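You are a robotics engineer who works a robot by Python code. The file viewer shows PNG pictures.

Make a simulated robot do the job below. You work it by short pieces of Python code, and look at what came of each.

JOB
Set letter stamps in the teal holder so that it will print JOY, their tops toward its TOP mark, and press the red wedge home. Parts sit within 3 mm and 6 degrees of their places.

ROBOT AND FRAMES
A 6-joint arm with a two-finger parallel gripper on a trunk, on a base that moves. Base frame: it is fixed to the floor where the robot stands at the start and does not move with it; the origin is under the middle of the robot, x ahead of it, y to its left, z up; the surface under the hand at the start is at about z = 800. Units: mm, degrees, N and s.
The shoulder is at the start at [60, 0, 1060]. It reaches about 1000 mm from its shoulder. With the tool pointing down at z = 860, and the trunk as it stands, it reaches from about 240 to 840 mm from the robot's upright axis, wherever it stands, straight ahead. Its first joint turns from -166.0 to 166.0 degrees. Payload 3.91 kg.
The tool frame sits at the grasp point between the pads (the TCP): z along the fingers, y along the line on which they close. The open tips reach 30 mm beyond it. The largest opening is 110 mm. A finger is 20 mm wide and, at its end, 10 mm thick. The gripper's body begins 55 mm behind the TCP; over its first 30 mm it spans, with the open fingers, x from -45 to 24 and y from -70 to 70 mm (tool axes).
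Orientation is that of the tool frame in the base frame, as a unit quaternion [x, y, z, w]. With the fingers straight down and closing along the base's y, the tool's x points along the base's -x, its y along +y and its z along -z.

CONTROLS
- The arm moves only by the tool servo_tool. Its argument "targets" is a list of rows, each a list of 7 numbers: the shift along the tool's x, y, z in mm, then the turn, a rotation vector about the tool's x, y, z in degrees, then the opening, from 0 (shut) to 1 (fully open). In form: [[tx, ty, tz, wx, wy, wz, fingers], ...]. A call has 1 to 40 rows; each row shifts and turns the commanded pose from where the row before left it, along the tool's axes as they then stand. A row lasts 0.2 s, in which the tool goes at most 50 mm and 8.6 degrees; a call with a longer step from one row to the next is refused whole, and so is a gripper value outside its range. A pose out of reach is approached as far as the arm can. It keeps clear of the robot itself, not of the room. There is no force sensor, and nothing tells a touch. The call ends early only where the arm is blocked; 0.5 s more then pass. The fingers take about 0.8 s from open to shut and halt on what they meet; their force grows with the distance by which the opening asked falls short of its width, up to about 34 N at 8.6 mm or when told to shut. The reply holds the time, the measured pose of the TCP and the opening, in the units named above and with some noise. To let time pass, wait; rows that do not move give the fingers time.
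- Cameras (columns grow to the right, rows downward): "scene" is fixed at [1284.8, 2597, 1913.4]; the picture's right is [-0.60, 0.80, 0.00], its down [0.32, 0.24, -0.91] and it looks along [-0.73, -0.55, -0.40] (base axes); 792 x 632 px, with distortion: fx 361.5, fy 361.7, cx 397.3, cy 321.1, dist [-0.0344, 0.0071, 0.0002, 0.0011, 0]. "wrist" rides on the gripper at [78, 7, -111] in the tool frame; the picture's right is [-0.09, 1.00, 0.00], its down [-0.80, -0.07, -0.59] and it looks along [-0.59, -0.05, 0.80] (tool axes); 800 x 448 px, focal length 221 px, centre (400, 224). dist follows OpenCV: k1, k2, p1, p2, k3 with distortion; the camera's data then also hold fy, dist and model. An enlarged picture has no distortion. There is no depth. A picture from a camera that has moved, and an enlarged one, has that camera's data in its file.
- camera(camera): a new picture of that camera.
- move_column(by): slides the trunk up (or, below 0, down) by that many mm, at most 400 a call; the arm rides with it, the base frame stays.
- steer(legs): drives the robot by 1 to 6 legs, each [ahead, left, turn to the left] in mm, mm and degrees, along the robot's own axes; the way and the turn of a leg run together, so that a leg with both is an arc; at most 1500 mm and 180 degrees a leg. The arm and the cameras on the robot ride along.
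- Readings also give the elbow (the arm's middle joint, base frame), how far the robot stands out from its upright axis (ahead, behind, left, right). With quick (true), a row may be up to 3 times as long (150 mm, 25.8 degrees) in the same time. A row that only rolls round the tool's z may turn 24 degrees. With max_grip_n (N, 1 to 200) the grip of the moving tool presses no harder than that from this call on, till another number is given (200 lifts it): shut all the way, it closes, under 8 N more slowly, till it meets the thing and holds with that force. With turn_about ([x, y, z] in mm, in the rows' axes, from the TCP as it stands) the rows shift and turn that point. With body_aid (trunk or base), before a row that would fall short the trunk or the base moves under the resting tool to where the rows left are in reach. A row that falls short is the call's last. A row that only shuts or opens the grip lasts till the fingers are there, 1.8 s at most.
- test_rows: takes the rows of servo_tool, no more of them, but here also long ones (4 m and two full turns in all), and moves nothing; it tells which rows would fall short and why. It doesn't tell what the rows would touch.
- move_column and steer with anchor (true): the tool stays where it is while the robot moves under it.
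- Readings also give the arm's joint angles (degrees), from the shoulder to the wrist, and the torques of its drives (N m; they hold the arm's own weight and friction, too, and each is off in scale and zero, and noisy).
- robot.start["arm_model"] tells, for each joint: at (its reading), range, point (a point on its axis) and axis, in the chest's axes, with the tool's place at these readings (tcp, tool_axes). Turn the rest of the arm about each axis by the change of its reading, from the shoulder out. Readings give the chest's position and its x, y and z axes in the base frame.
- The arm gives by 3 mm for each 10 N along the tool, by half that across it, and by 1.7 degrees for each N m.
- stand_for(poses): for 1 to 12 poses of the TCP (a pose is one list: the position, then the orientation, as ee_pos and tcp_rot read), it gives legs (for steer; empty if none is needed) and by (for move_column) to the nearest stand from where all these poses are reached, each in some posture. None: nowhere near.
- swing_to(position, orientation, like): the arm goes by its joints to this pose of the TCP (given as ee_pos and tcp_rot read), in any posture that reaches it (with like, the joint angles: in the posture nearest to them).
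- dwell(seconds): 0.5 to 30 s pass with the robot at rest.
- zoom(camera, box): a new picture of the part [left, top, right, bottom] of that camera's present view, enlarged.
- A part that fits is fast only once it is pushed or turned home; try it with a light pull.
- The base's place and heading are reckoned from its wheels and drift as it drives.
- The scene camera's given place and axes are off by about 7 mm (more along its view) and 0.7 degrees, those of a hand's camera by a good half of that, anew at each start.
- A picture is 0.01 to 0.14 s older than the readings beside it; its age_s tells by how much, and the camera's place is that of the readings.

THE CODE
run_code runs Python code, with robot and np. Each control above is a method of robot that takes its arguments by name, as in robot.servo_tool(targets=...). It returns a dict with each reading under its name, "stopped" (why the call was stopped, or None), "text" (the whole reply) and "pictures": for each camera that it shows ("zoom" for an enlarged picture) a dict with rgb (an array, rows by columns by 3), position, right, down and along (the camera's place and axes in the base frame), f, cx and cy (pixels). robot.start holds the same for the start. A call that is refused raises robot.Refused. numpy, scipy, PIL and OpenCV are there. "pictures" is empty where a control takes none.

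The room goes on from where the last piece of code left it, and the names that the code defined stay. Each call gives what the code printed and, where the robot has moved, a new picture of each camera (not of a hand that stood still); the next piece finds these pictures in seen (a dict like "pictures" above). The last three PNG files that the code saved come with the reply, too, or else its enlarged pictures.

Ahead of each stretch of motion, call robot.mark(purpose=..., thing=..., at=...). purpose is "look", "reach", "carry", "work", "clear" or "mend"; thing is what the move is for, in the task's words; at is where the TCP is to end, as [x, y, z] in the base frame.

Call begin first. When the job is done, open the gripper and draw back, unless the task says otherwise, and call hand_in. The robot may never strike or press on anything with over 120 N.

Request:
begin()

```text
The code runs in /workdir/runs/start0.
clock: 0.0
ee_pos: [291.9, -404.6, 1099.4]
tcp_rot: [0.0, 1.0, 0.0, 0.0]
grip_width: 109.9
joint angles: [52.0, 25.0, 0.0, 84.3, 0.0, 70.7, -52.0]
joint torques: [0.43, -16.48, -0.51, -8.4, -0.85, -0.04, -0.04]
elbow: [145.3, -109.3, 1471.3]
trunk travel left (down, up): [-475.0, 65.0]
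robot x, y, heading: [1.8, 1.8, -0.2]
stands out: [397.0, 280.0, 280.0, 474.0]
chest position: [-0.1, -1.7, 1059.8]
chest axes: [[1.0, 0.0, -0.0003], [0.0, 1.0, 0.0012], [0.0003, -0.0012, 1.0]]
at 0 s; pictures: scene, wrist
```

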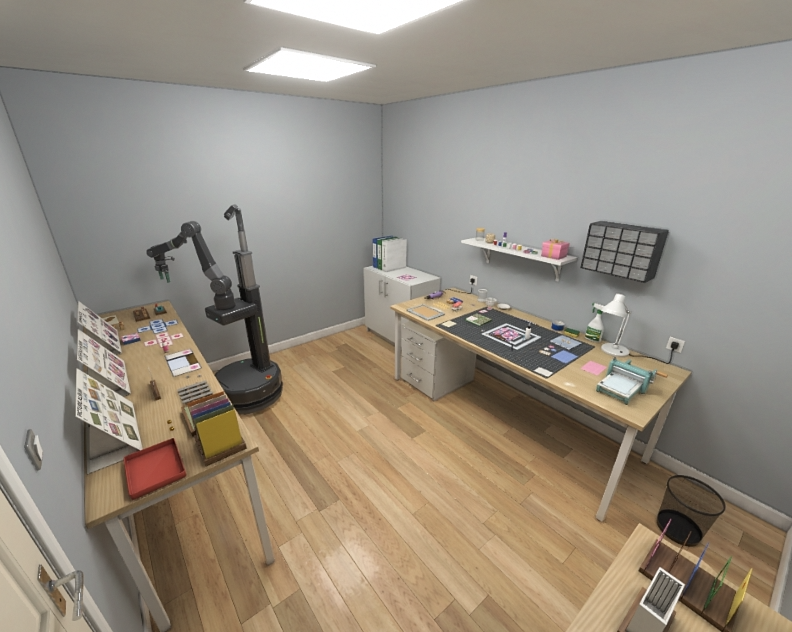

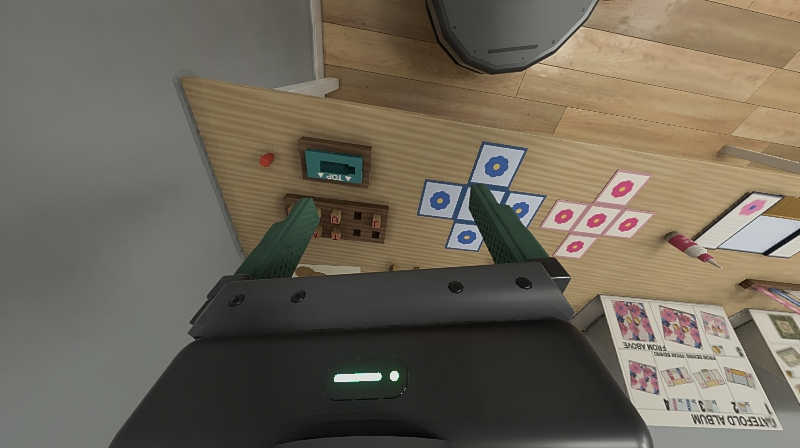

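```python
from PIL import Image
print(robot.start.keys())
print(robot.start['arm_model'])
for k,v in robot.start['pictures'].items():
    print(k,{a:b for a,b in v.items() if a!='rgb'})
r=robot.zoom(camera='wrist',box=[240,120,410,260])
z1=r['pictures']['zoom']; print({a:b for a,b in z1.items() if a!='rgb'}, z1['rgb'].shape)
Image.fromarray(z1['rgb']).save('z1.png')
r=robot.zoom(camera='scene',box=[100,280,200,360])
z2=r['pictures']['zoom']; print({a:b for a,b in z2.items() if a!='rgb'}, z2['rgb'].shape)
Image.fromarray(z2['rgb']).save('z2.png')
```

```text
dict_keys(['stopped', 'text', 'clock', 'ee_pos', 'tcp_rot', 'grip_width', 'joint angles', 'joint torques', 'elbow', 'trunk travel left (down, up)', 'robot x, y, heading', 'stands out', 'chest position', 'chest axes', 'pictures', 'arm_model'])
{'at': [52.04, 25.02, 0.0, 84.32, -0.01, 70.65, -52.03], 'range': [[-164.0, 164.0], [-84.0, 118.0], [0.0, 0.0], [2.0, 152.0], [-164.0, 164.0], [-115.0, 115.0], [-172.0, 172.0]], 'point': [[59.7, 1.1, -179.9], [59.7, 1.3, 0.1], [93.2, -41.6, 117.1], [143.5, -105.9, 411.1], [200.2, -178.6, 325.9], [291.0, -400.9, 245.1], [291.0, -401.0, 175.1]], 'axis': [[0.0003, -0.0012, -1.0], [0.7884, 0.6151, -0.0005], [0.0, 0.0, 0.0], [0.7884, 0.6151, -0.0005], [0.5805, -0.7443, -0.3302], [0.7884, 0.6152, -0.0007], [0.0002, -0.0014, -1.0]], 'slides': [False, False, False, False, False, False, False], 'tcp': [291.1, -401.2, 40.1], 'tool_axes': [[-1.0, 0.0, -0.0002], [0.0, 1.0, -0.0014], [0.0002, -0.0014, -1.0]]}
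scene {'position': array([1284.8, 2597. , 1913.4]), 'right': array([-0.6026,  0.798 ,  0.    ]), 'down': array([ 0.3224,  0.2434, -0.9148]), 'along': array([-0.73  , -0.5513, -0.404 ]), 'f': 361.5, 'cx': 397.3, 'cy': 321.1, 'fy': 361.7, 'dist': array([-0.0344,  0.0071,  0.0002,  0.0011,  0.    ]), 'model': 'radial', 'age_s': 0.048}
wrist {'position': array([ 211.2, -397.9, 1210.8]), 'right': array([0.0882, 0.9961, 0.002 ]), 'down': array([ 0.8016, -0.0722,  0.5935]), 'along': array([ 0.5913, -0.0508, -0.8049]), 'f': 220.8, 'cx': 400.0, 'cy': 224.0, 'age_s': 0.027}
{'position': array([ 211.2, -397.9, 1210.8]), 'right': array([0.0882, 0.9961, 0.002 ]), 'down': array([ 0.8016, -0.0722,  0.5935]), 'along': array([ 0.5913, -0.0508, -0.8049]), 'f': 706.5, 'cx': 640.0, 'cy': 332.8, 'age_s': 0.027} (448, 800, 3)
{'position': array([1284.8, 2597. , 1913.4]), 'right': array([-0.6026,  0.798 ,  0.    ]), 'down': array([ 0.3224,  0.2434, -0.9148]), 'along': array([-0.73  , -0.5513, -0.404 ]), 'f': 2726.9, 'cx': 2297.8, 'cy': 325.0, 'age_s': 0.048} (632, 792, 3)
at 0 s; pictures: z1.png, z2.png
```

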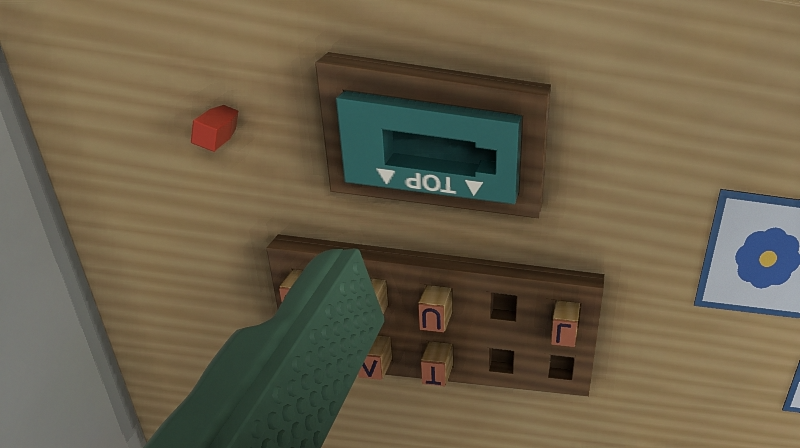

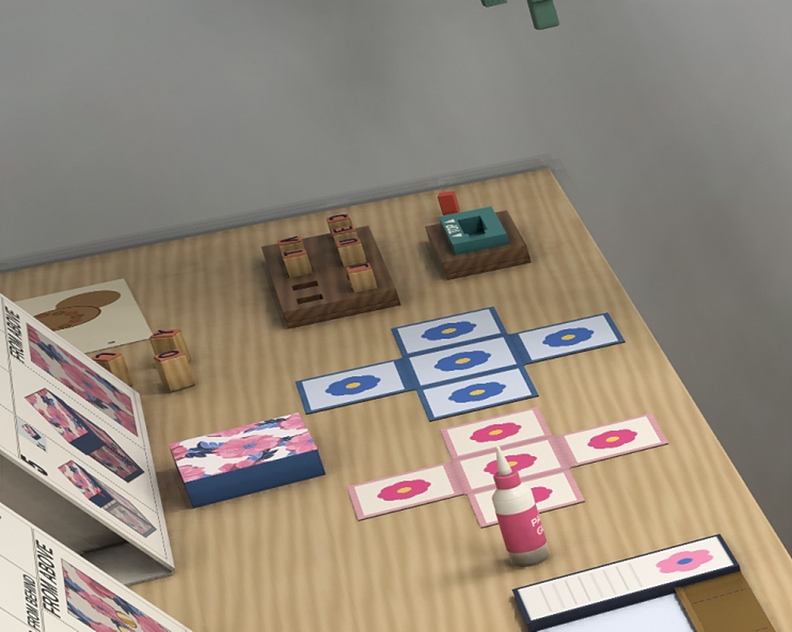

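```python
import cv2
def ray(p,u,v):
    d=np.array(p['along'])+np.array(p['right'])*(u-p['cx'])/p['f']+np.array(p['down'])*(v-p['cy'])/p.get('fy',p['f'])
    return d/np.linalg.norm(d)
def hit(p,u,v,z):
    d=ray(p,u,v);o=np.array(p['position']);return o+d*(z-o[2])/d[2]
def proj(p,X):
    d=np.array(X,float)-p['position'];zz=d@p['along']
    return np.array([p['cx']+p['f']*(d@p['right'])/zz,p['cy']+p.get('fy',p['f'])*(d@p['down'])/zz])
def Z(cam,box,name):
    p=robot.zoom(camera=cam,box=box)['pictures']['zoom']
    Image.fromarray(p['rgb']).save(name+'.png');return p
for nm,(u,v) in dict(holder=(440,150),wedge=(215,135),rackL=(275,240),rackR=(604,277),rackRb=(590,395)).items():
    print(nm,hit(z1,u,v,820).round(),hit(z1,u,v,800).round())
for nm,(u,v) in dict(holder=(478,240),wedge=(450,213),s1=(178,390),s2=(172,365),s3=(115,385),J=(362,292)).items():
    print(nm,hit(z2,u,v,800).round())
a=Z('scene',[105,305,150,341],'a')
b=Z('scene',[130,297,175,333],'b')
c=Z('wrist',[275,185,405,260],'c')
```

```text
holder [ 357. -526.  820.] [ 365. -532.  800.]
wedge [ 337. -651.  820.] [ 344. -664.  800.]
rackL [ 406. -644.  820.] [ 416. -656.  800.]
rackR [ 451. -442.  820.] [ 464. -444.  800.]
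rackRb [ 552. -464.  820.] [ 569. -468.  800.]
holder [ 283. -639.  800.]
wedge [ 267. -752.  800.]
s1 [ 621. -451.  800.]
s2 [ 603. -523.  800.]
s3 [ 653. -513.  800.]
J [ 417. -579.  800.]
at 0 s; pictures: a.png, b.png, c.png
```

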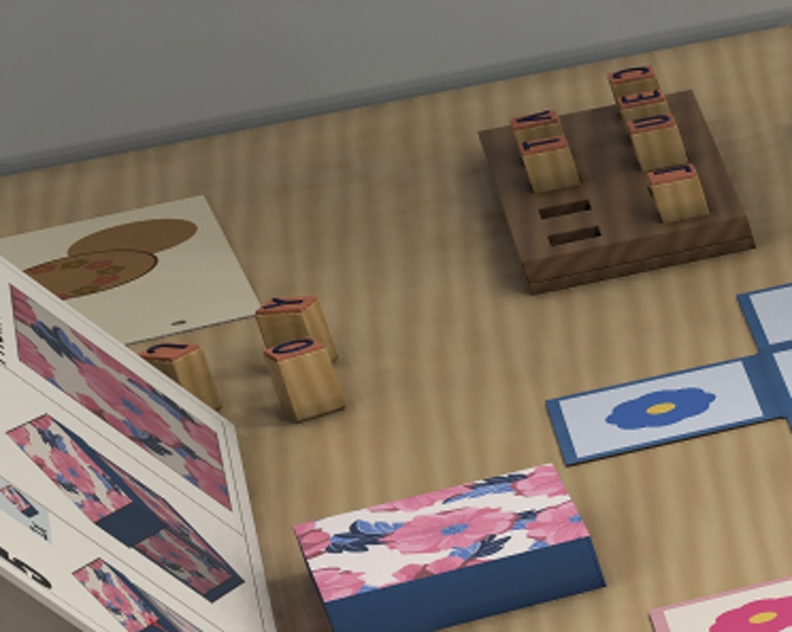

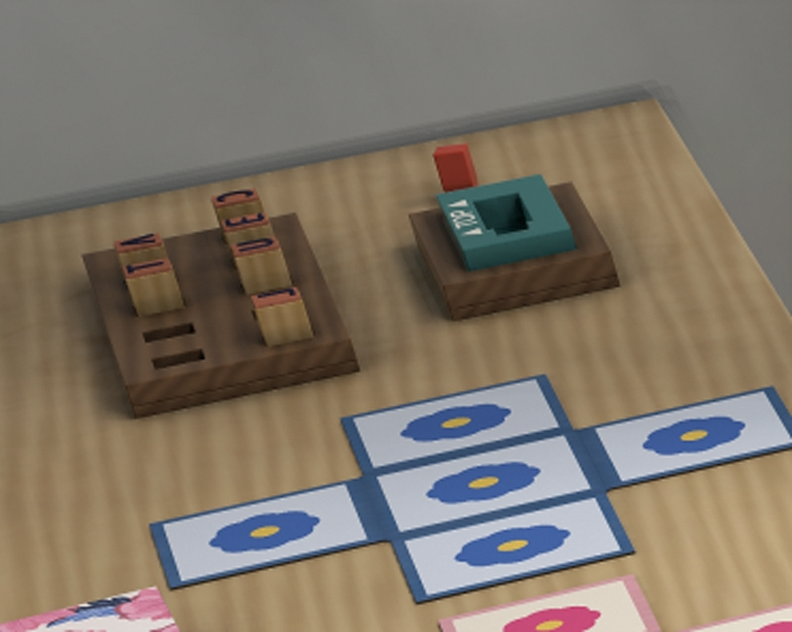

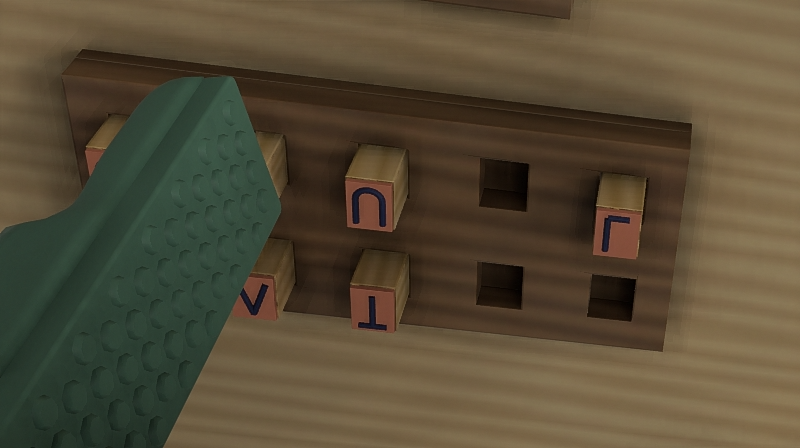

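```python
h0=Z('wrist',[295,135,375,190],'a')
w0=Z('wrist',[240,140,300,178],'b')
s0=Z('wrist',[290,235,450,300],'c')
W=robot.start['pictures']['wrist']
for uv in [(180,77),(400,112),(600,143),(790,172),(243,262),(394,268),(417,268),(600,296),(735,308)]:
    print(uv,hit(W,*uv,800).round())
```

```text
(180, 77) [ 201. -738.  800.]
(400, 112) [ 280. -403.  800.]
(600, 143) [363. -45. 800.]
(790, 172) [455. 355. 800.]
(243, 262) [ 600. -848.  800.]
(394, 268) [ 659. -453.  800.]
(417, 268) [ 665. -391.  800.]
(600, 296) [840. 160. 800.]
(735, 308) [946. 624. 800.]
at 0 s; pictures: a.png, b.png, c.png
```

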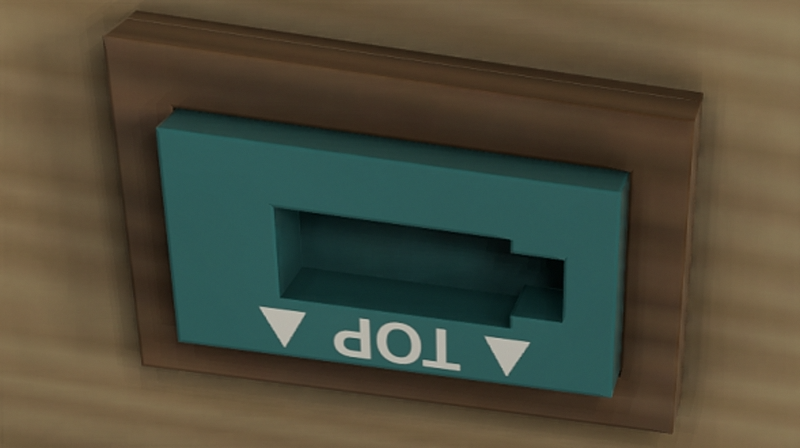

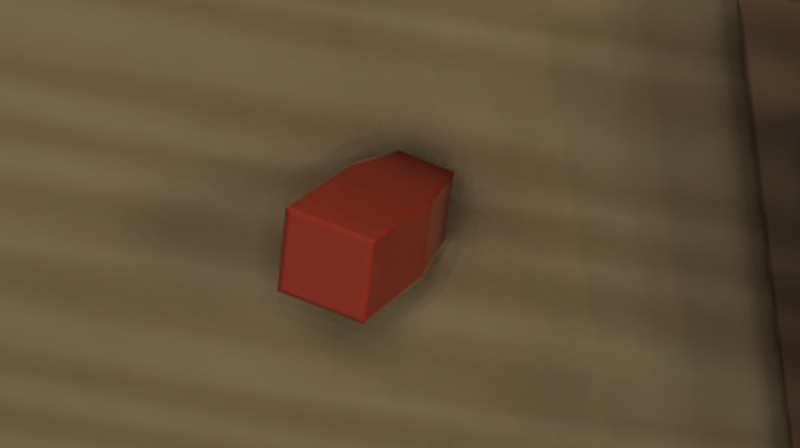

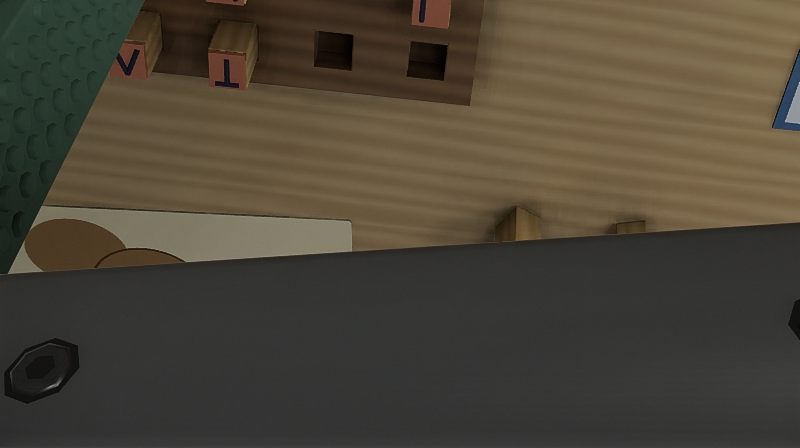

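```python
from scipy.spatial.transform import Rotation as Rot
from scipy.optimize import least_squares
# flower centres in both cameras
fw=Z('wrist',[410,130,670,275],'a')
fs=Z('scene',[110,300,190,364],'b')
sa=Z('scene',[105,305,150,341],'c')
for z in (825,835):
  print([hit(h0,*uv,z).round(1) for uv in [(157,127),(626,192),(612,397),(178,341),(274,206),(511,239),(510,327),(281,297),(565,260),(563,322)]])
print([hit(w0,*uv,845).round(1) for uv in [(287,208),(375,240),(366,322),(278,290)]])
print([hit(w0,*uv,800).round(1) for uv in [(399,150),(454,172)]])
```

```text
[array([ 321.6, -572.8,  825. ]), array([ 344.5, -475.6,  825. ]), array([ 392.6, -488.1,  825. ]), array([ 369.8, -584.8,  825. ]), array([ 340.7, -553.1,  825. ]), array([ 352.7, -503. ,  825. ]), array([ 373.2, -507.9,  825. ]), array([ 361.5, -558. ,  825. ]), array([ 358.6, -492.1,  825. ]), array([ 373.1, -495.6,  825. ])]
[array([ 318.7, -568.2,  835. ]), array([ 341. , -473.6,  835. ]), array([ 387.9, -485.7,  835. ]), array([ 365.7, -579.9,  835. ]), array([ 337.3, -549.1,  835. ]), array([ 349. , -500.3,  835. ]), array([ 369. , -505.1,  835. ]), array([ 357.6, -553.8,  835. ]), array([ 354.7, -489.6,  835. ]), array([ 368.9, -493.1,  835. ])]
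[array([ 320.7, -642.7,  845. ]), array([ 326.3, -632.3,  845. ]), array([ 338.1, -639. ,  845. ]), array([ 332.2, -649.6,  845. ])]
[array([ 326.7, -650.9,  800. ]), array([ 330.9, -643.7,  800. ])]
at 0 s; pictures: a.png, b.png, c.png
```

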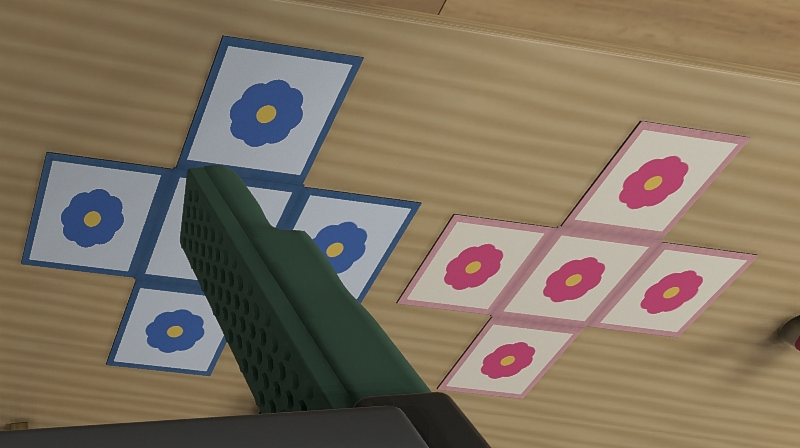

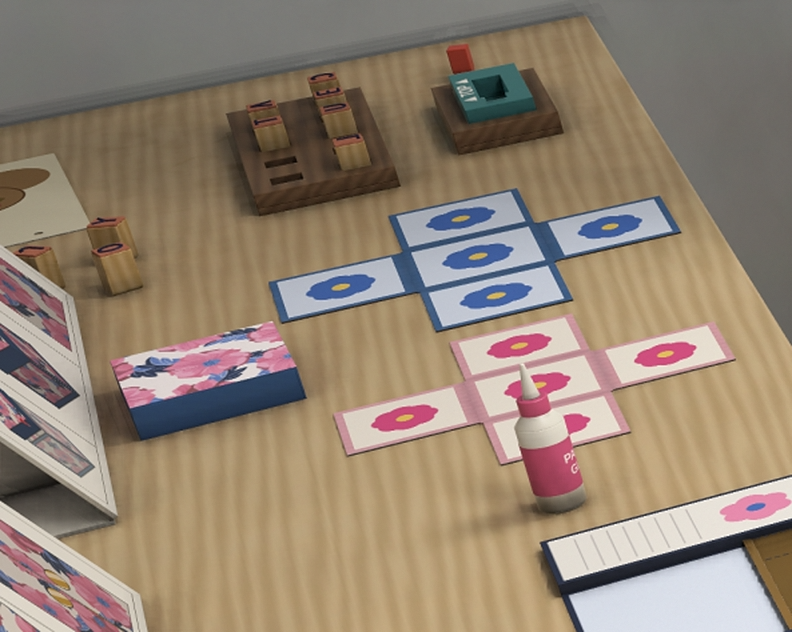

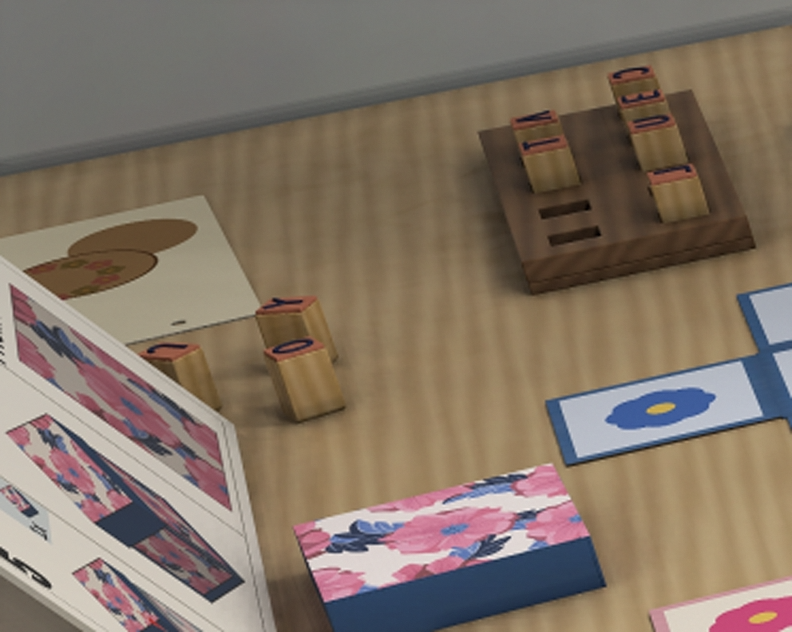

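```python
pw=[(266,114),(92,218),(335,250),(174,332),(653,183),(473,267),(574,280),(671,293),(508,360)]
ps=[(610,227),(461,218),(496,296),(341,287),(665,354),(519,346),(539,385),None,(404,418)]
Xs=[hit(fw,*a,800) for a,b in zip(pw,ps) if b];Us=[b for b in ps if b]
def rotcam(p,w):
    q=dict(p);R=Rot.from_rotvec(w)
    for k in('right','down','along'):q[k]=R.apply(p[k])
    return q
f=lambda w:np.concatenate([proj(rotcam(fs,w),X)-u for X,u in zip(Xs,Us)]+[w*100])
s=least_squares(f,np.zeros(3));print(np.degrees(s.x),s.fun.round(1))
sa2=rotcam(sa,s.x);fs2=rotcam(fs,s.x)
for n,uv in dict(Obase1=(297,421),Obase2=(344,407),Ybase=(338,357),Jbase=(221,407)).items():print(n,hit(sa2,*uv,800).round())
for zt in (835,840,845):
  print(zt,{n:hit(sa2,*uv,zt).round().tolist() for n,uv in dict(O=(294,346),Y=(287,304),J=(168,351)).items()})
for n,uv in dict(box1=(139,438),box2=(305,397),poster=(117,520)).items():print(n,hit(fs2,*uv,800).round())
def Rdown(yaw):  # yaw=0: start orientation
    return Rot.from_euler('z',yaw,degrees=True)*Rot.from_quat([0,1,0,0])
def P(x,y,z,yaw):return [x,y,z]+Rdown(yaw).as_quat().tolist()
for pts in ([P(730,-425,860,-60)],[P(730,-425,930,-60)],[P(730,-425,980,-13)]):
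    print(robot.stand_for(poses=pts)['text'])
```

```text
[ 0.47040002 -0.04499553  0.66432878] [ 2.  -1.   0.7 -0.1 -0.  -0.2 -3.7  0.3  2.1 -0.2  0.7 -0.3 -1.1  0.8
 -0.2  0.7  0.8 -0.1  1.2]
Obase1 [ 677. -382.  800.]
Obase2 [ 658. -382.  800.]
Ybase [ 640. -449.  800.]
Jbase [ 694. -427.  800.]
835 {'O': [668.0, -384.0, 835.0], 'Y': [654.0, -442.0, 835.0], 'J': [706.0, -423.0, 835.0]}
840 {'O': [671.0, -370.0, 840.0], 'Y': [656.0, -428.0, 840.0], 'J': [709.0, -409.0, 840.0]}
845 {'O': [674.0, -356.0, 845.0], 'Y': [659.0, -414.0, 845.0], 'J': [712.0, -395.0, 845.0]}
box1 [ 746. -102.  800.]
box2 [652. -83. 800.]
poster [796.  19. 800.]
legs: [[75.0, -225.0, 0.0]]
by: 0.0
legs: [[75.0, -225.0, 0.0]]
by: 0.0
legs: [[150.0, -75.0, 0.0], [0.0, 0.0, -15.0]]
by: 0.0
at 0 s; pictures: scene, wrist
```

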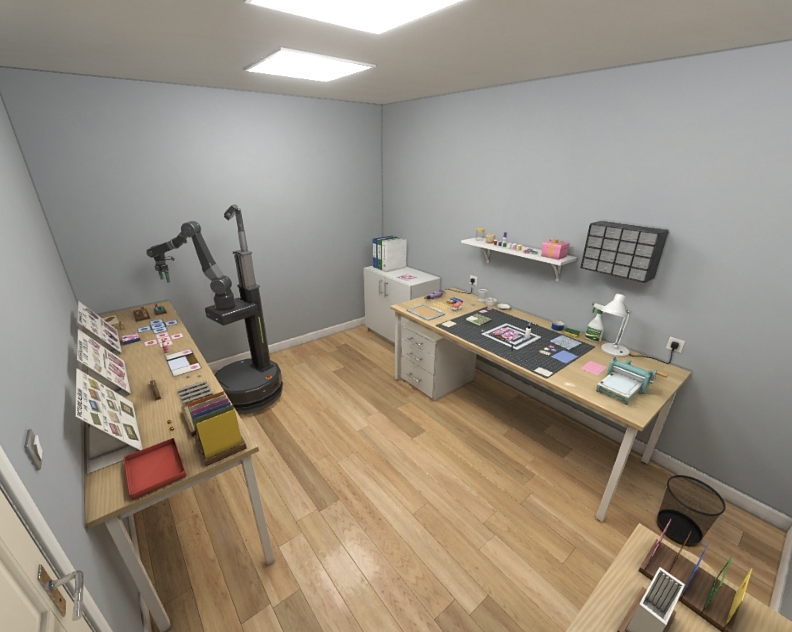

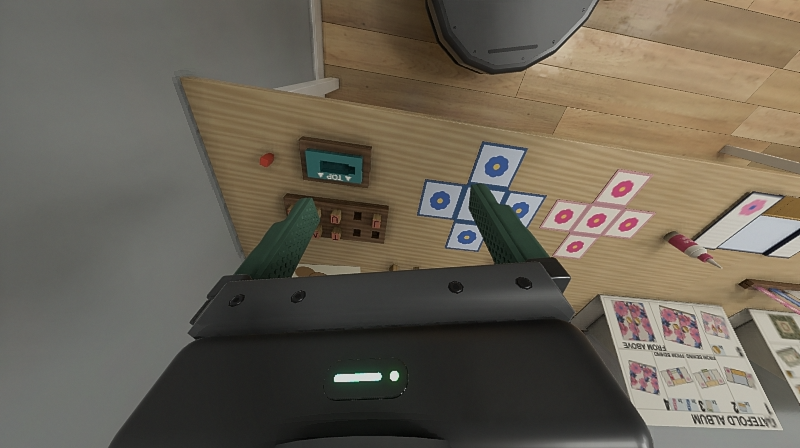

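```python
cmd={'p':np.array(robot.start['ee_pos'],float),'R':Rot.from_quat(robot.start['tcp_rot']),'g':1.0}
def rows_from(poses,start=None):
    p,R=(cmd['p'],cmd['R']) if start is None else start
    rows=[]
    for (q,S,g) in poses:
        rows.append(R.inv().apply(np.array(q)-p).tolist()+np.degrees((R.inv()*S).as_rotvec()).tolist()+[float(g)])
        p,R=np.array(q,float),S
    return rows
for sh in [(0,0),(30,-100),(40,-150),(50,-180)]:
    for z in (850,930,980):
        t=robot.test_rows(targets=rows_from([(np.array([715-sh[0],-430-sh[1],z]),Rdown(-60),1)]))
        print(sh,z,t['text'][:200].replace('\n',' | '))
```

```text
(0, 0) 850 every row is in reach
(0, 0) 930 every row is in reach
(0, 0) 980 every row is in reach
(30, -100) 850 every row is in reach
(30, -100) 930 every row is in reach
(30, -100) 980 every row is in reach
(40, -150) 850 every row is in reach
(40, -150) 930 every row is in reach
(40, -150) 980 every row is in reach
(50, -180) 850 every row is in reach
(50, -180) 930 every row is in reach
(50, -180) 980 every row is in reach
at 0 s; pictures: scene, wrist
```

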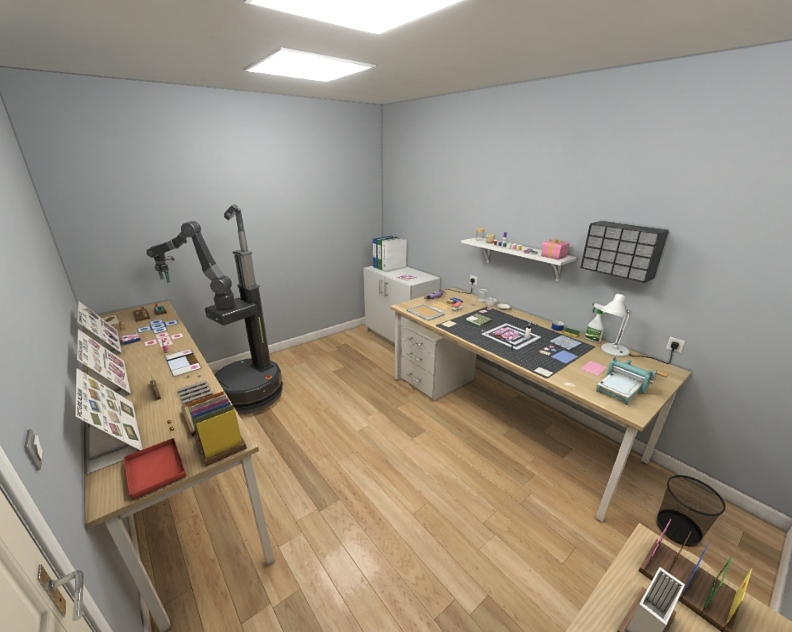

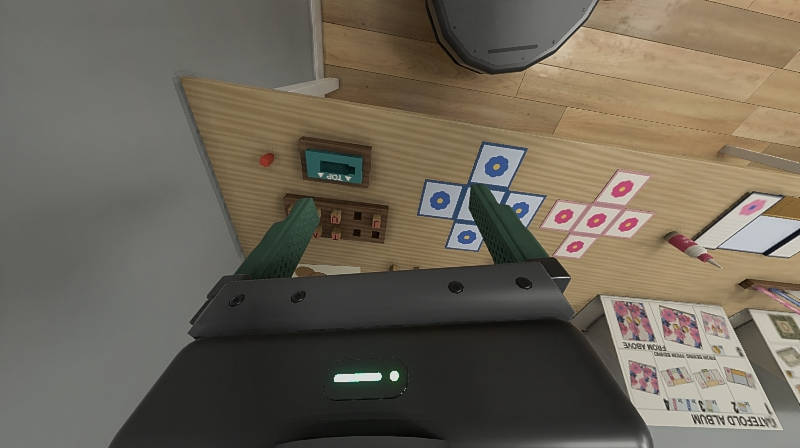

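```python
print(robot.test_rows(targets=rows_from([(np.array([740,-440,860]),Rdown(-90),1)]))['text'])
print(robot.start['tcp_rot'],robot.start['ee_pos'])
cmd['yaw']=0.0
LOG=[]
def bez(pts,n=400):
    pts=np.array(pts,float);t=np.linspace(0,1,n)[:,None]
    from math import comb
    m=len(pts)-1
    return sum(comb(m,i)*t**i*(1-t)**(m-i)*pts[i] for i in range(m+1))
def plan(ctrl,yaw=None,g=None,v=40,w=8,yaw_span=(0,1),g_span=(0,1),nmin=2):
    # ctrl: Bezier control points after the present commanded point
    yaw=cmd['yaw'] if yaw is None else yaw; g=cmd['g'] if g is None else g
    C=bez([cmd['p']]+list(ctrl));L=np.r_[0,np.cumsum(np.linalg.norm(np.diff(C,axis=0),axis=1))]
    for n in range(nmin,200):
        t=np.arange(1,n+1)/n
        a=0.25; s=np.where(t<a,t*t/(2*a*(1-a)),np.where(t>1-a,1-(1-t)**2/(2*a*(1-a)),(t-a/2)/(1-a)))
        Q=np.stack([np.interp(s*L[-1],L,C[:,k]) for k in range(3)],1) if L[-1]>1e-6 else np.tile(cmd['p'],(n,1))
        Y=cmd['yaw']+(yaw-cmd['yaw'])*np.clip((s-yaw_span[0])/(yaw_span[1]-yaw_span[0]),0,1)
        G=cmd['g']+(g-cmd['g'])*np.clip((s-g_span[0])/(g_span[1]-g_span[0]),0,1)
        if np.linalg.norm(np.diff(np.vstack([cmd['p'],Q]),axis=0),axis=1).max()<=v and np.abs(np.diff(np.r_[cmd['yaw'],Y])).max()<=w:break
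    return [(q,y,gg) for q,y,gg in zip(Q,Y,G)]
def run(pl,**kw):
    global last
    rows=rows_from([(q,Rdown(y),g) for q,y,g in pl])
    r=robot.servo_tool(targets=rows,**kw)
    q,y,g=pl[-1];cmd.update(p=np.array(q,float),R=Rdown(y),yaw=y,g=g)
    last=r;LOG.append((dict(cmd),{k:v for k,v in r.items() if k!='pictures'}))
    e=(Rot.from_quat(r['tcp_rot'])*cmd['R'].inv()).as_rotvec(degrees=True)
    print('n',len(rows),'stopped',r['stopped'],'cmd',cmd['p'].round(1),round(y,1),'meas',r['ee_pos'],'roterr',e.round(2),'grip',r['grip_width'],'tq',r['joint torques'],'t',r['clock'])
    return r
def go(ctrl,yaw=None,g=None,kw={},**k):return run(plan(ctrl,yaw,g,**k),**kw)
robot.mark(purpose='reach',thing='letter stamp J',at=[695,-420,930])
r=go([[560,-415,1060],[695,-420,930]],yaw=-90,g=44/110)
print(r['text']); print(r['pictures'].keys())
```

```text
would fall short: row 1 (row 1: joint 3 at its end (1 is at the shoulder); short by 24.0 mm and 4.0 degrees; no clear posture reaches the last pose from here; it does with the base 100.0 mm ahead and 0.0 to the left; it does with the tool turned by [0.0, -30.0, 0.0] degrees about the base axes; with body_aid the robot looks for a place from which the rows are in reach)
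[0.0, 1.0, 0.0, 0.0] [291.9, -404.6, 1099.4]
n 16 stopped None cmd [ 695. -420.  930.] -90.0 meas [693.8, -417.9, 930.2] roterr [ 0.08  0.24 -0.16] grip 43.9 tq [0.24, -33.05, -0.76, -8.94, -0.89, -0.05, -0.08] t 4.2
clock: 4.2
ee_pos: [693.8, -417.9, 930.2]
tcp_rot: [0.708, 0.706, -0.001, -0.002]
grip_width: 43.9
joint angles: [28.4, 74.6, 0.0, 20.9, 0.0, 84.5, 61.7]
joint torques: [0.24, -33.05, -0.76, -8.94, -0.89, -0.05, -0.08]
elbow: [410.9, -191.2, 1221.4]
joints allow a turn about the tool's z of: [110.0, -230.0]
trunk travel left (down, up): [-475.0, 65.0]
robot x, y, heading: [1.8, 1.8, -0.2]
stands out: [772.0, 280.0, 280.0, 466.0]
chest position: [2.1, -1.0, 1060.1]
chest axes: [[1.0, 0.0, -0.0018], [0.0, 1.0, 0.0014], [0.0018, -0.0014, 1.0]]
dict_keys([])
at 4 s; pictures: scene, wrist
```

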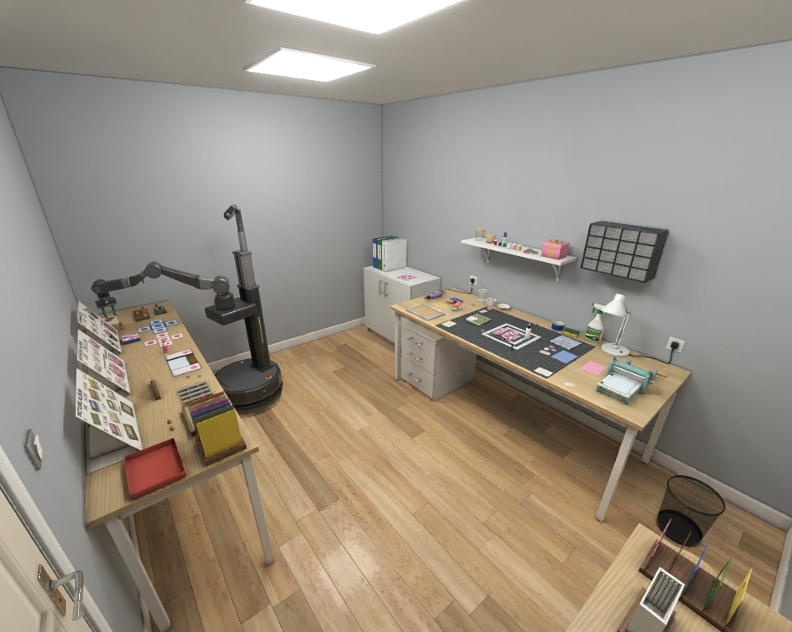

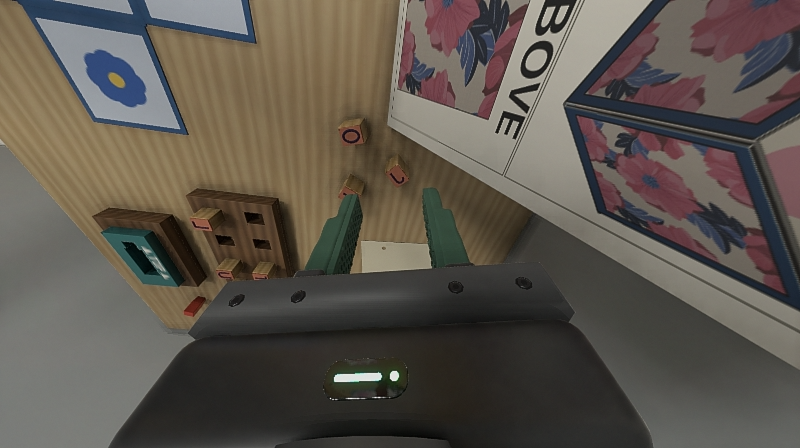

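```python
def tri(obs):
    A=np.zeros((3,3));b=np.zeros(3)
    for p,uv in obs:
        d=ray(p,*uv);M=np.eye(3)-np.outer(d,d);A+=M;b+=M@p['position']
    X=np.linalg.solve(A,b)
    return X,[round(float(np.linalg.norm(np.cross(X-p['position'],ray(p,*uv)))),2) for p,uv in obs]
W1=seen['wrist'];print({a:b for a,b in W1.items() if a!='rgb'})
print('corner',tri([(W1,(389,125)),(sa2,(232,422))]))
print('corner',hit(W1,389,125,800),hit(W1,389,125,850),hit(W1,389,125,900))
s1=Z('wrist',[310,108,444,208],'a')
h1=Z('wrist',[85,200,219,325],'b')
sc1=Z('scene',[70,265,170,345],'c')
```

```text
{'position': array([ 701.4, -339.7, 1042.2]), 'right': array([ 0.9959, -0.0904, -0.0017]), 'down': array([-0.0718, -0.8015,  0.5936]), 'along': array([-0.055 , -0.5911, -0.8047]), 'f': 220.8, 'cx': 400.0, 'cy': 224.0, 'age_s': 0.02}
corner (array([ 691.88834772, -391.33266282,  804.44248861]), [6.67, 6.67])
corner [ 685.01873742 -391.09739839  800.        ] [ 688.40050096 -380.48687023  850.        ] [ 691.7822645  -369.87634207  900.        ]
at 4 s; pictures: a.png, b.png, c.png
```

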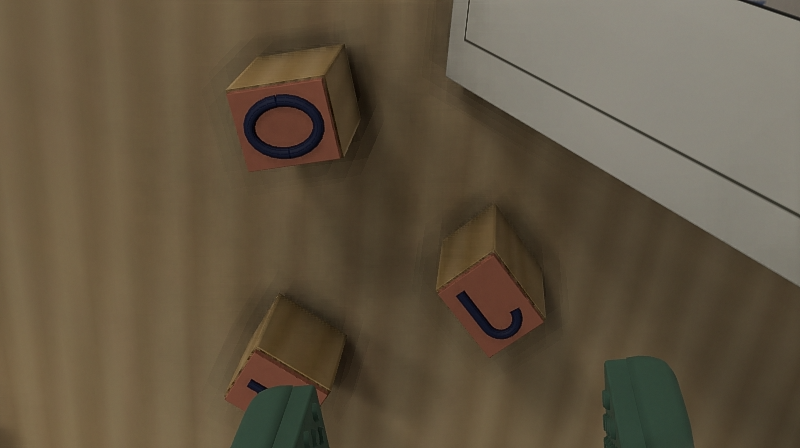

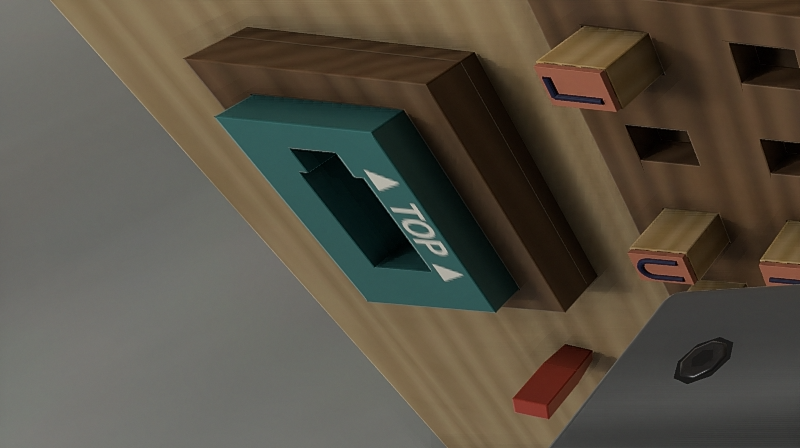

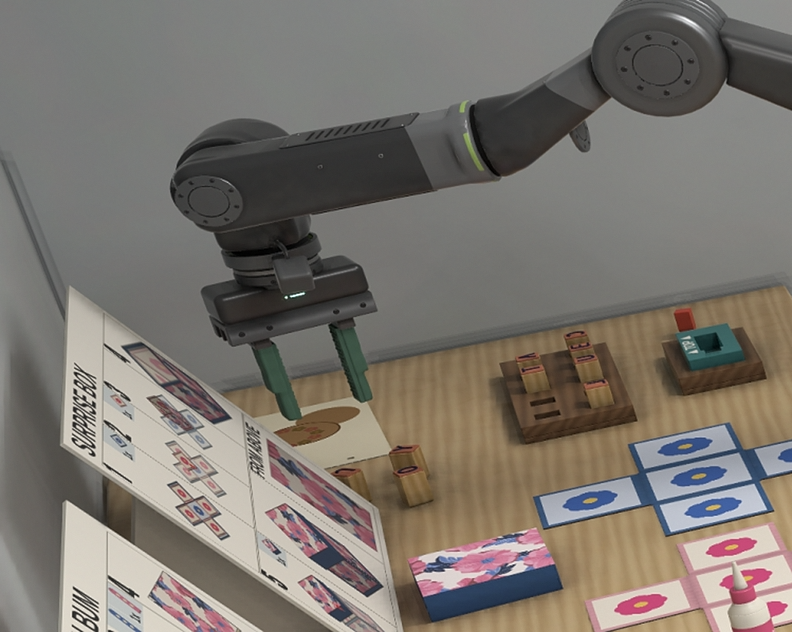

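```python
r=robot.camera(camera='wrist');print(r['text']);print({a:b for a,b in r['pictures']['wrist'].items() if a!='rgb'})
c0=hit(W1,389,125,802);nrm=np.array([0.974,-0.226,0]);al=np.array([0.226,0.974,0])
for uv in [(500,192),(650,281),(799,368)]:
    d=ray(W1,*uv);t=((c0-W1['position'])@al)/(d@al);X=W1['position']+t*d;print(X.round(),((X-c0)@nrm).round(),(X-c0)[2].round())
for uv in [(401,0)]: print(hit(W1,*uv,802))
sc2=rotcam(sc1,s.x)
d=ray(sc2,70,286);t=((c0-sc2['position'])@al)/(d@al);print('top corner',sc2['position']+t*d)
def show(p,box,name,k=4,pts=()):
    im=Image.fromarray(p['rgb']).crop(box).resize(((box[2]-box[0])*k,(box[3]-box[1])*k),Image.BICUBIC)
    im=np.array(im).astype(float); im=(255*(im/im.max())**0.7).astype(np.uint8)
    for u,v in pts: cv2.circle(im,(int(round((u+.5-box[0])*k-.5)),int(round((v+.5-box[1])*k-.5))),2,(0,255,0),-1)
    Image.fromarray(im).save(name+'.png')
j1=Z('wrist',[375,148,420,192],'a')
o1=Z('wrist',[330,110,375,154],'b')
y1=Z('wrist',[330,166,375,210],'c')
```

```text
taken
{'position': array([ 701.4, -339.7, 1042.2]), 'right': array([ 0.9959, -0.0904, -0.0017]), 'down': array([-0.0718, -0.8015,  0.5936]), 'along': array([-0.055 , -0.5911, -0.8047]), 'f': 220.8, 'cx': 400.0, 'cy': 224.0, 'age_s': 0.02}
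[ 754. -407.  926.] 71.0 124.0
[ 789. -415.  988.] 107.0 186.0
[ 807. -419. 1016.] 125.0 214.0
[ 705.21595628 -301.86540937  802.        ]
top corner [ 844.36209239 -427.6144835  1061.84399234]
at 4 s; pictures: a.png, b.png, c.png
```

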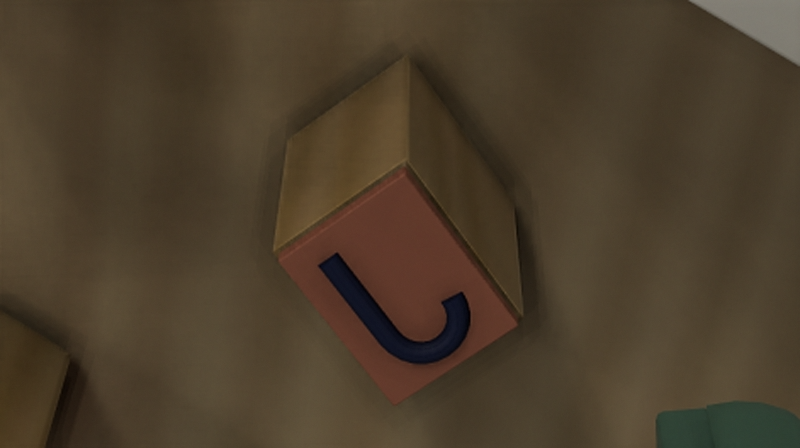

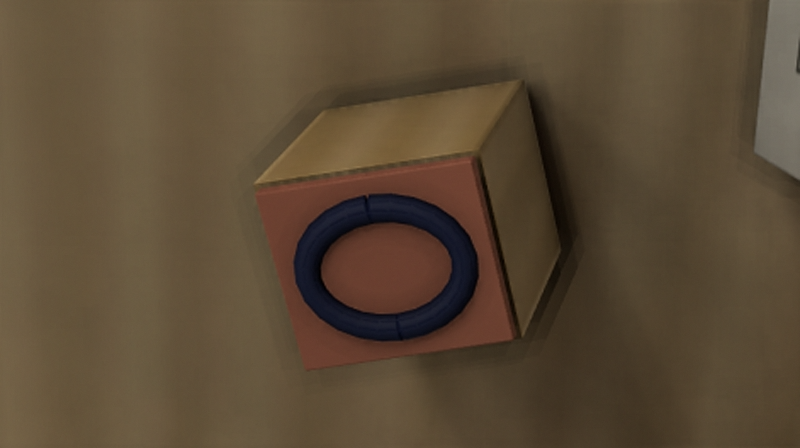

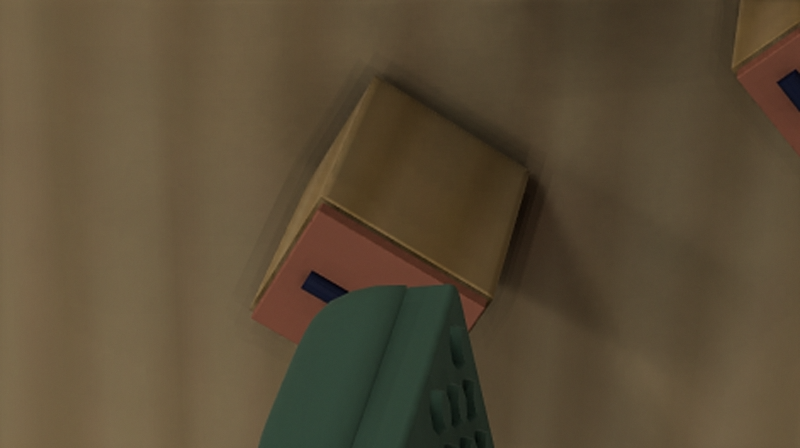

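```python
for n,(a,b) in dict(c1=((626,192),(216,117)),c2=((612,397),(370,132)),c3=((178,341),(496,312)),c4=((157,127),(369,301)),w1=((565,260),(289,149)),w2=((563,322),(336,152)),p1=((274,206),(373,266)),p2=((281,297),(431,271)),p3=((511,239),(300,174)),b1=((701,93),(247,27))).items():
    X,e=tri([(h0,a),(h1,b)]);print(n,X.round(1),e)
print('flower',tri([(fw,(174,332)),(W1,(116,79))]))
def stamp(p,b,t,others,z0=800):
    B=hit(p,*b,z0);d=ray(p,*t);o=p['position']
    tt=((B-o)[:2]@d[:2])/(d[:2]@d[:2]);T=o+tt*d
    print('base',B.round(1),'top',T.round(1))
    pts=[hit(p,*u,T[2]) for u in others]
    for q in pts:
        e=q-T;print('  ',q.round(1),'len',np.linalg.norm(e).round(1),'az',np.degrees(np.arctan2(e[1],e[0])).round(1))
    print('  centre',((pts[0]+pts[1])/2).round(1))
stamp(j1,(407,57),(408,160),[(274,251),(523,318)])
stamp(o1,(524,80),(479,151),[(255,184),(522,337)])
stamp(y1,(377,75),(324,198),[(252,306),(491,297)])
```

```text
c1 [ 338.3 -470.5  841.5] [1.79, 1.79]
c2 [ 383.8 -481.5  841.9] [2.58, 2.58]
c3 [ 361.4 -573.5  842.5] [2.67, 2.67]
c4 [ 315.7 -562.4  842.2] [2.42, 2.42]
w1 [ 351.3 -485.6  842.1] [2.31, 2.31]
w2 [ 365.2 -488.8  841.8] [2.55, 2.55]
p1 [ 333.8 -543.3  842.5] [2.7, 2.7]
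p2 [ 353.6 -548.   842.4] [2.66, 2.66]
p3 [ 345.7 -496.2  842.2] [2.11, 2.11]
b1 [ 328.5 -455.3  810.4] [2.61, 2.61]
flower (array([ 507.25559671, -311.15135423,  869.42740539]), [21.51, 21.51])
base [ 691.6 -421.3  800. ] top [ 691.9 -421.3  829.8]
   [ 677.7 -429.5  829.8] len 16.5 az -150.2
   [ 702.  -439.   829.8] len 20.4 az -60.2
  centre [ 689.8 -434.2  829.8]
base [ 661.4 -382.2  800. ] top [ 661.4 -382.2  830.3]
   [ 641.1 -383.1  830.3] len 20.4 az -177.5
   [ 662.2 -398.4  830.3] len 16.2 az -87.2
  centre [ 651.7 -390.7  830.3]
base [ 633.7 -439.4  800. ] top [ 633.8 -439.5  830.9]
   [ 623.1 -451.3  830.9] len 15.9 az -132.2
   [ 648.8 -452.5  830.9] len 19.8 az -41.0
  centre [ 636.  -451.9  830.9]
at 4 s; pictures: none, as the robot has not moved
```

```python
up=nrm*0.5+np.array([0,0,0.866])
def board_dist(X):
    d=X-c0;a=np.clip(d@al,0,420);b=np.clip(d@up,0,305)
    return np.linalg.norm(d-a[:,None]*al-b[:,None]*up,axis=1)
def boxpts(x,y,z,n=12):
    return np.array(np.meshgrid(np.linspace(*x,n),np.linspace(*y,n),np.linspace(*z,4))).reshape(3,-1).T
HB=np.vstack([boxpts((-45,24),(-70,70),(-85,-55),24),boxpts((-50,40),(-75,75),(-140,-85)),boxpts((40,105),(-20,35),(-140,-90)),boxpts((-10,10),(-40,40),(-55,30))])
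def clear(pl):return [round(float(board_dist(q+Rdown(y).apply(HB)).min())) for q,y,g in pl]
pl=plan([[665,-440,932],[675,-440,905],[689,-434.5,880]],yaw=29.8,g=38/110)
print(clear(pl)); print(clear([(np.array([690,-434,848]),29.8,0),(np.array([652,-391,848]),-87.4,0),(np.array([652,-391,848]),92.6,0),(np.array([636,-452,848]),49,0),(np.array([636,-452,848]),-131,0)]))
```

```text
[8, 9, 10, 13, 17, 21, 24, 23, 24, 24, 24, 25, 25, 26, 27, 27, 27, 27, 27, 26]
[13, 2, 2, 59, 28]
at 4 s; pictures: none, as the robot has not moved
```

```python
robot.mark(purpose='reach',thing='letter stamp J',at=[689,-434.5,880])
r=run(pl)
W2=robot.camera(camera='wrist')['pictures']['wrist'];print({a:b for a,b in W2.items() if a!='rgb'})
s2=Z('wrist',[330,150,464,225],'a')
sc2=Z('scene',[70,275,150,339],'b')
```

```text
n 20 stopped None cmd [ 689.  -434.5  880. ] 29.8 meas [688.0, -434.3, 879.3] roterr [ 0.36 -0.02  0.11] grip 37.8 tq [0.47, -34.17, -1.11, -8.37, -1.01, -0.05, -0.04] t 8.8
{'position': array([ 614.2, -467. ,  990.2]), 'right': array([-0.421 ,  0.907 ,  0.0048]), 'down': array([0.7288, 0.3351, 0.5972]), 'along': array([ 0.5401,  0.2549, -0.8021]), 'f': 220.8, 'cx': 400.0, 'cy': 224.0, 'age_s': 0.023}
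at 9 s; pictures: scene, wrist, a.png, b.png
```

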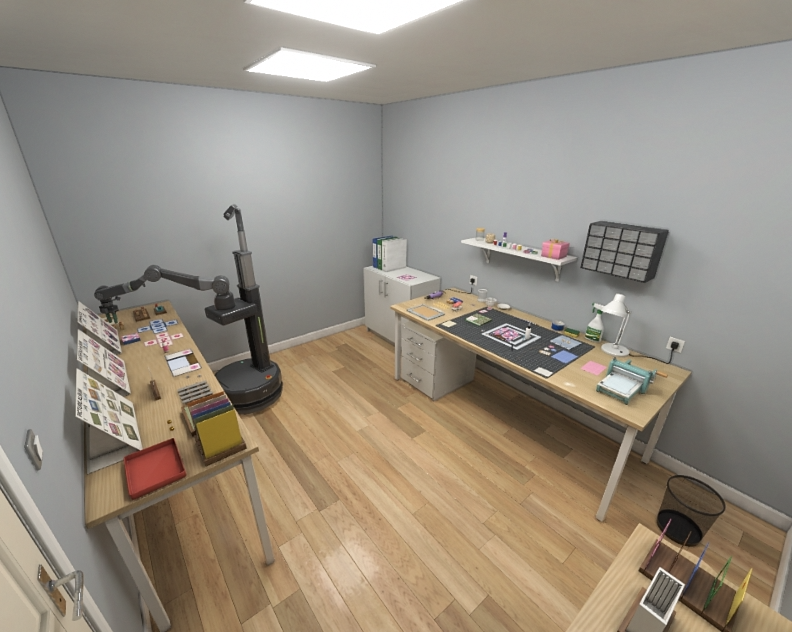

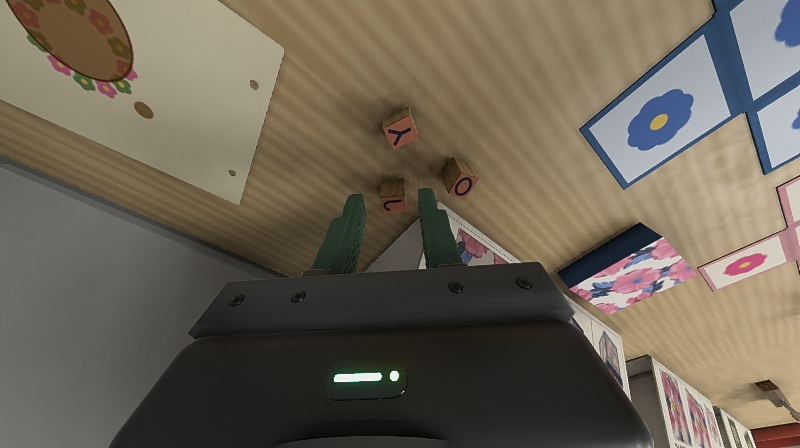

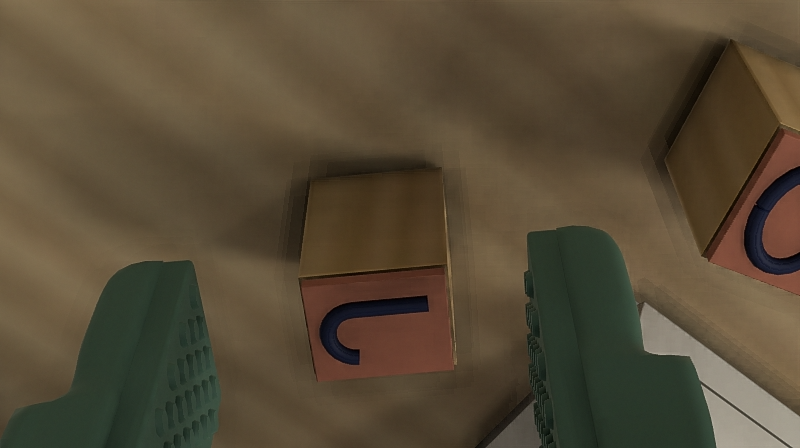

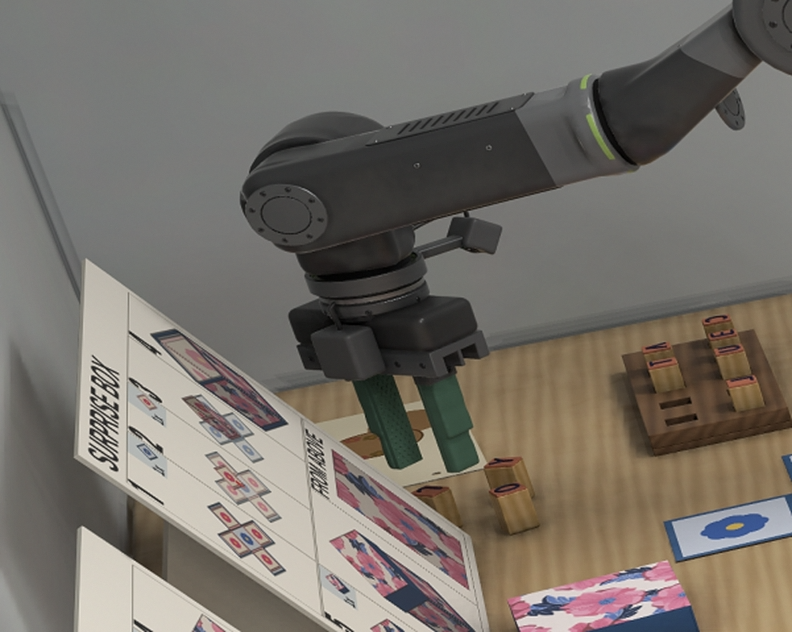

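```python
j2=Z('wrist',[370,170,420,220],'a')
o2=Z('wrist',[437,152,487,202],'b')
y2=Z('wrist',[375,103,425,153],'c')
```

```text
at 9 s; pictures: a.png, b.png, c.png
```

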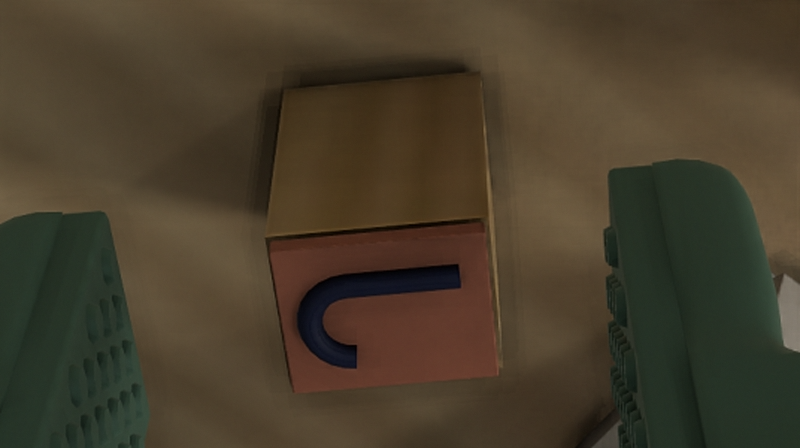

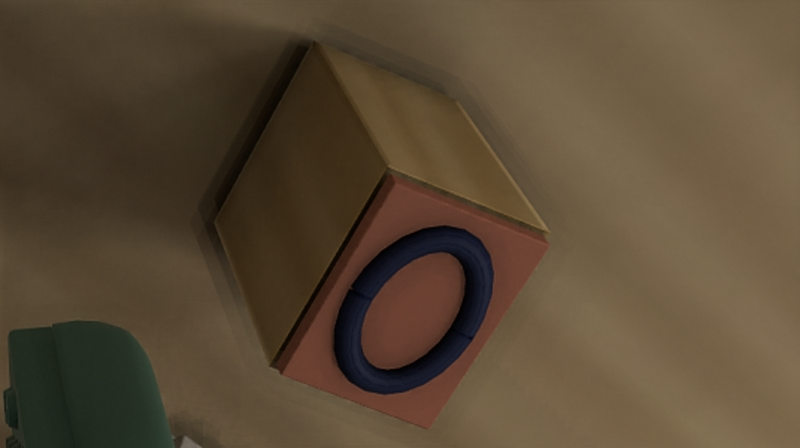

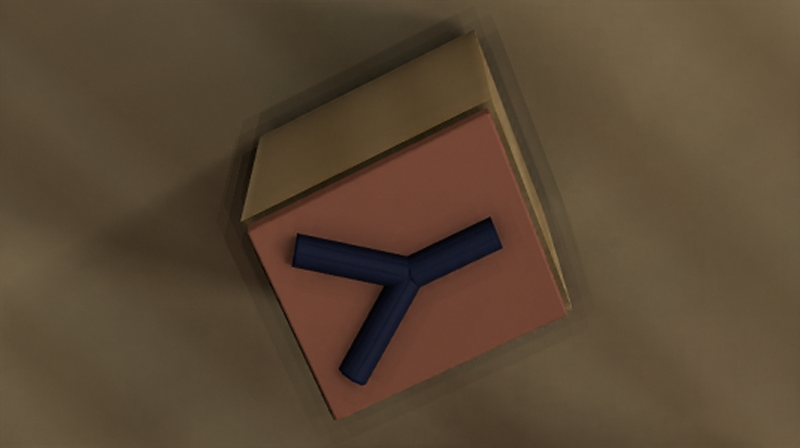

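```python
f2=Z('wrist',[570,20,790,195],'a')
t2=Z('wrist',[305,180,475,276],'b')
show(W1,(0,0,280,150),'c',k=3)
```

```text
at 9 s; pictures: a.png, b.png, c.png
```

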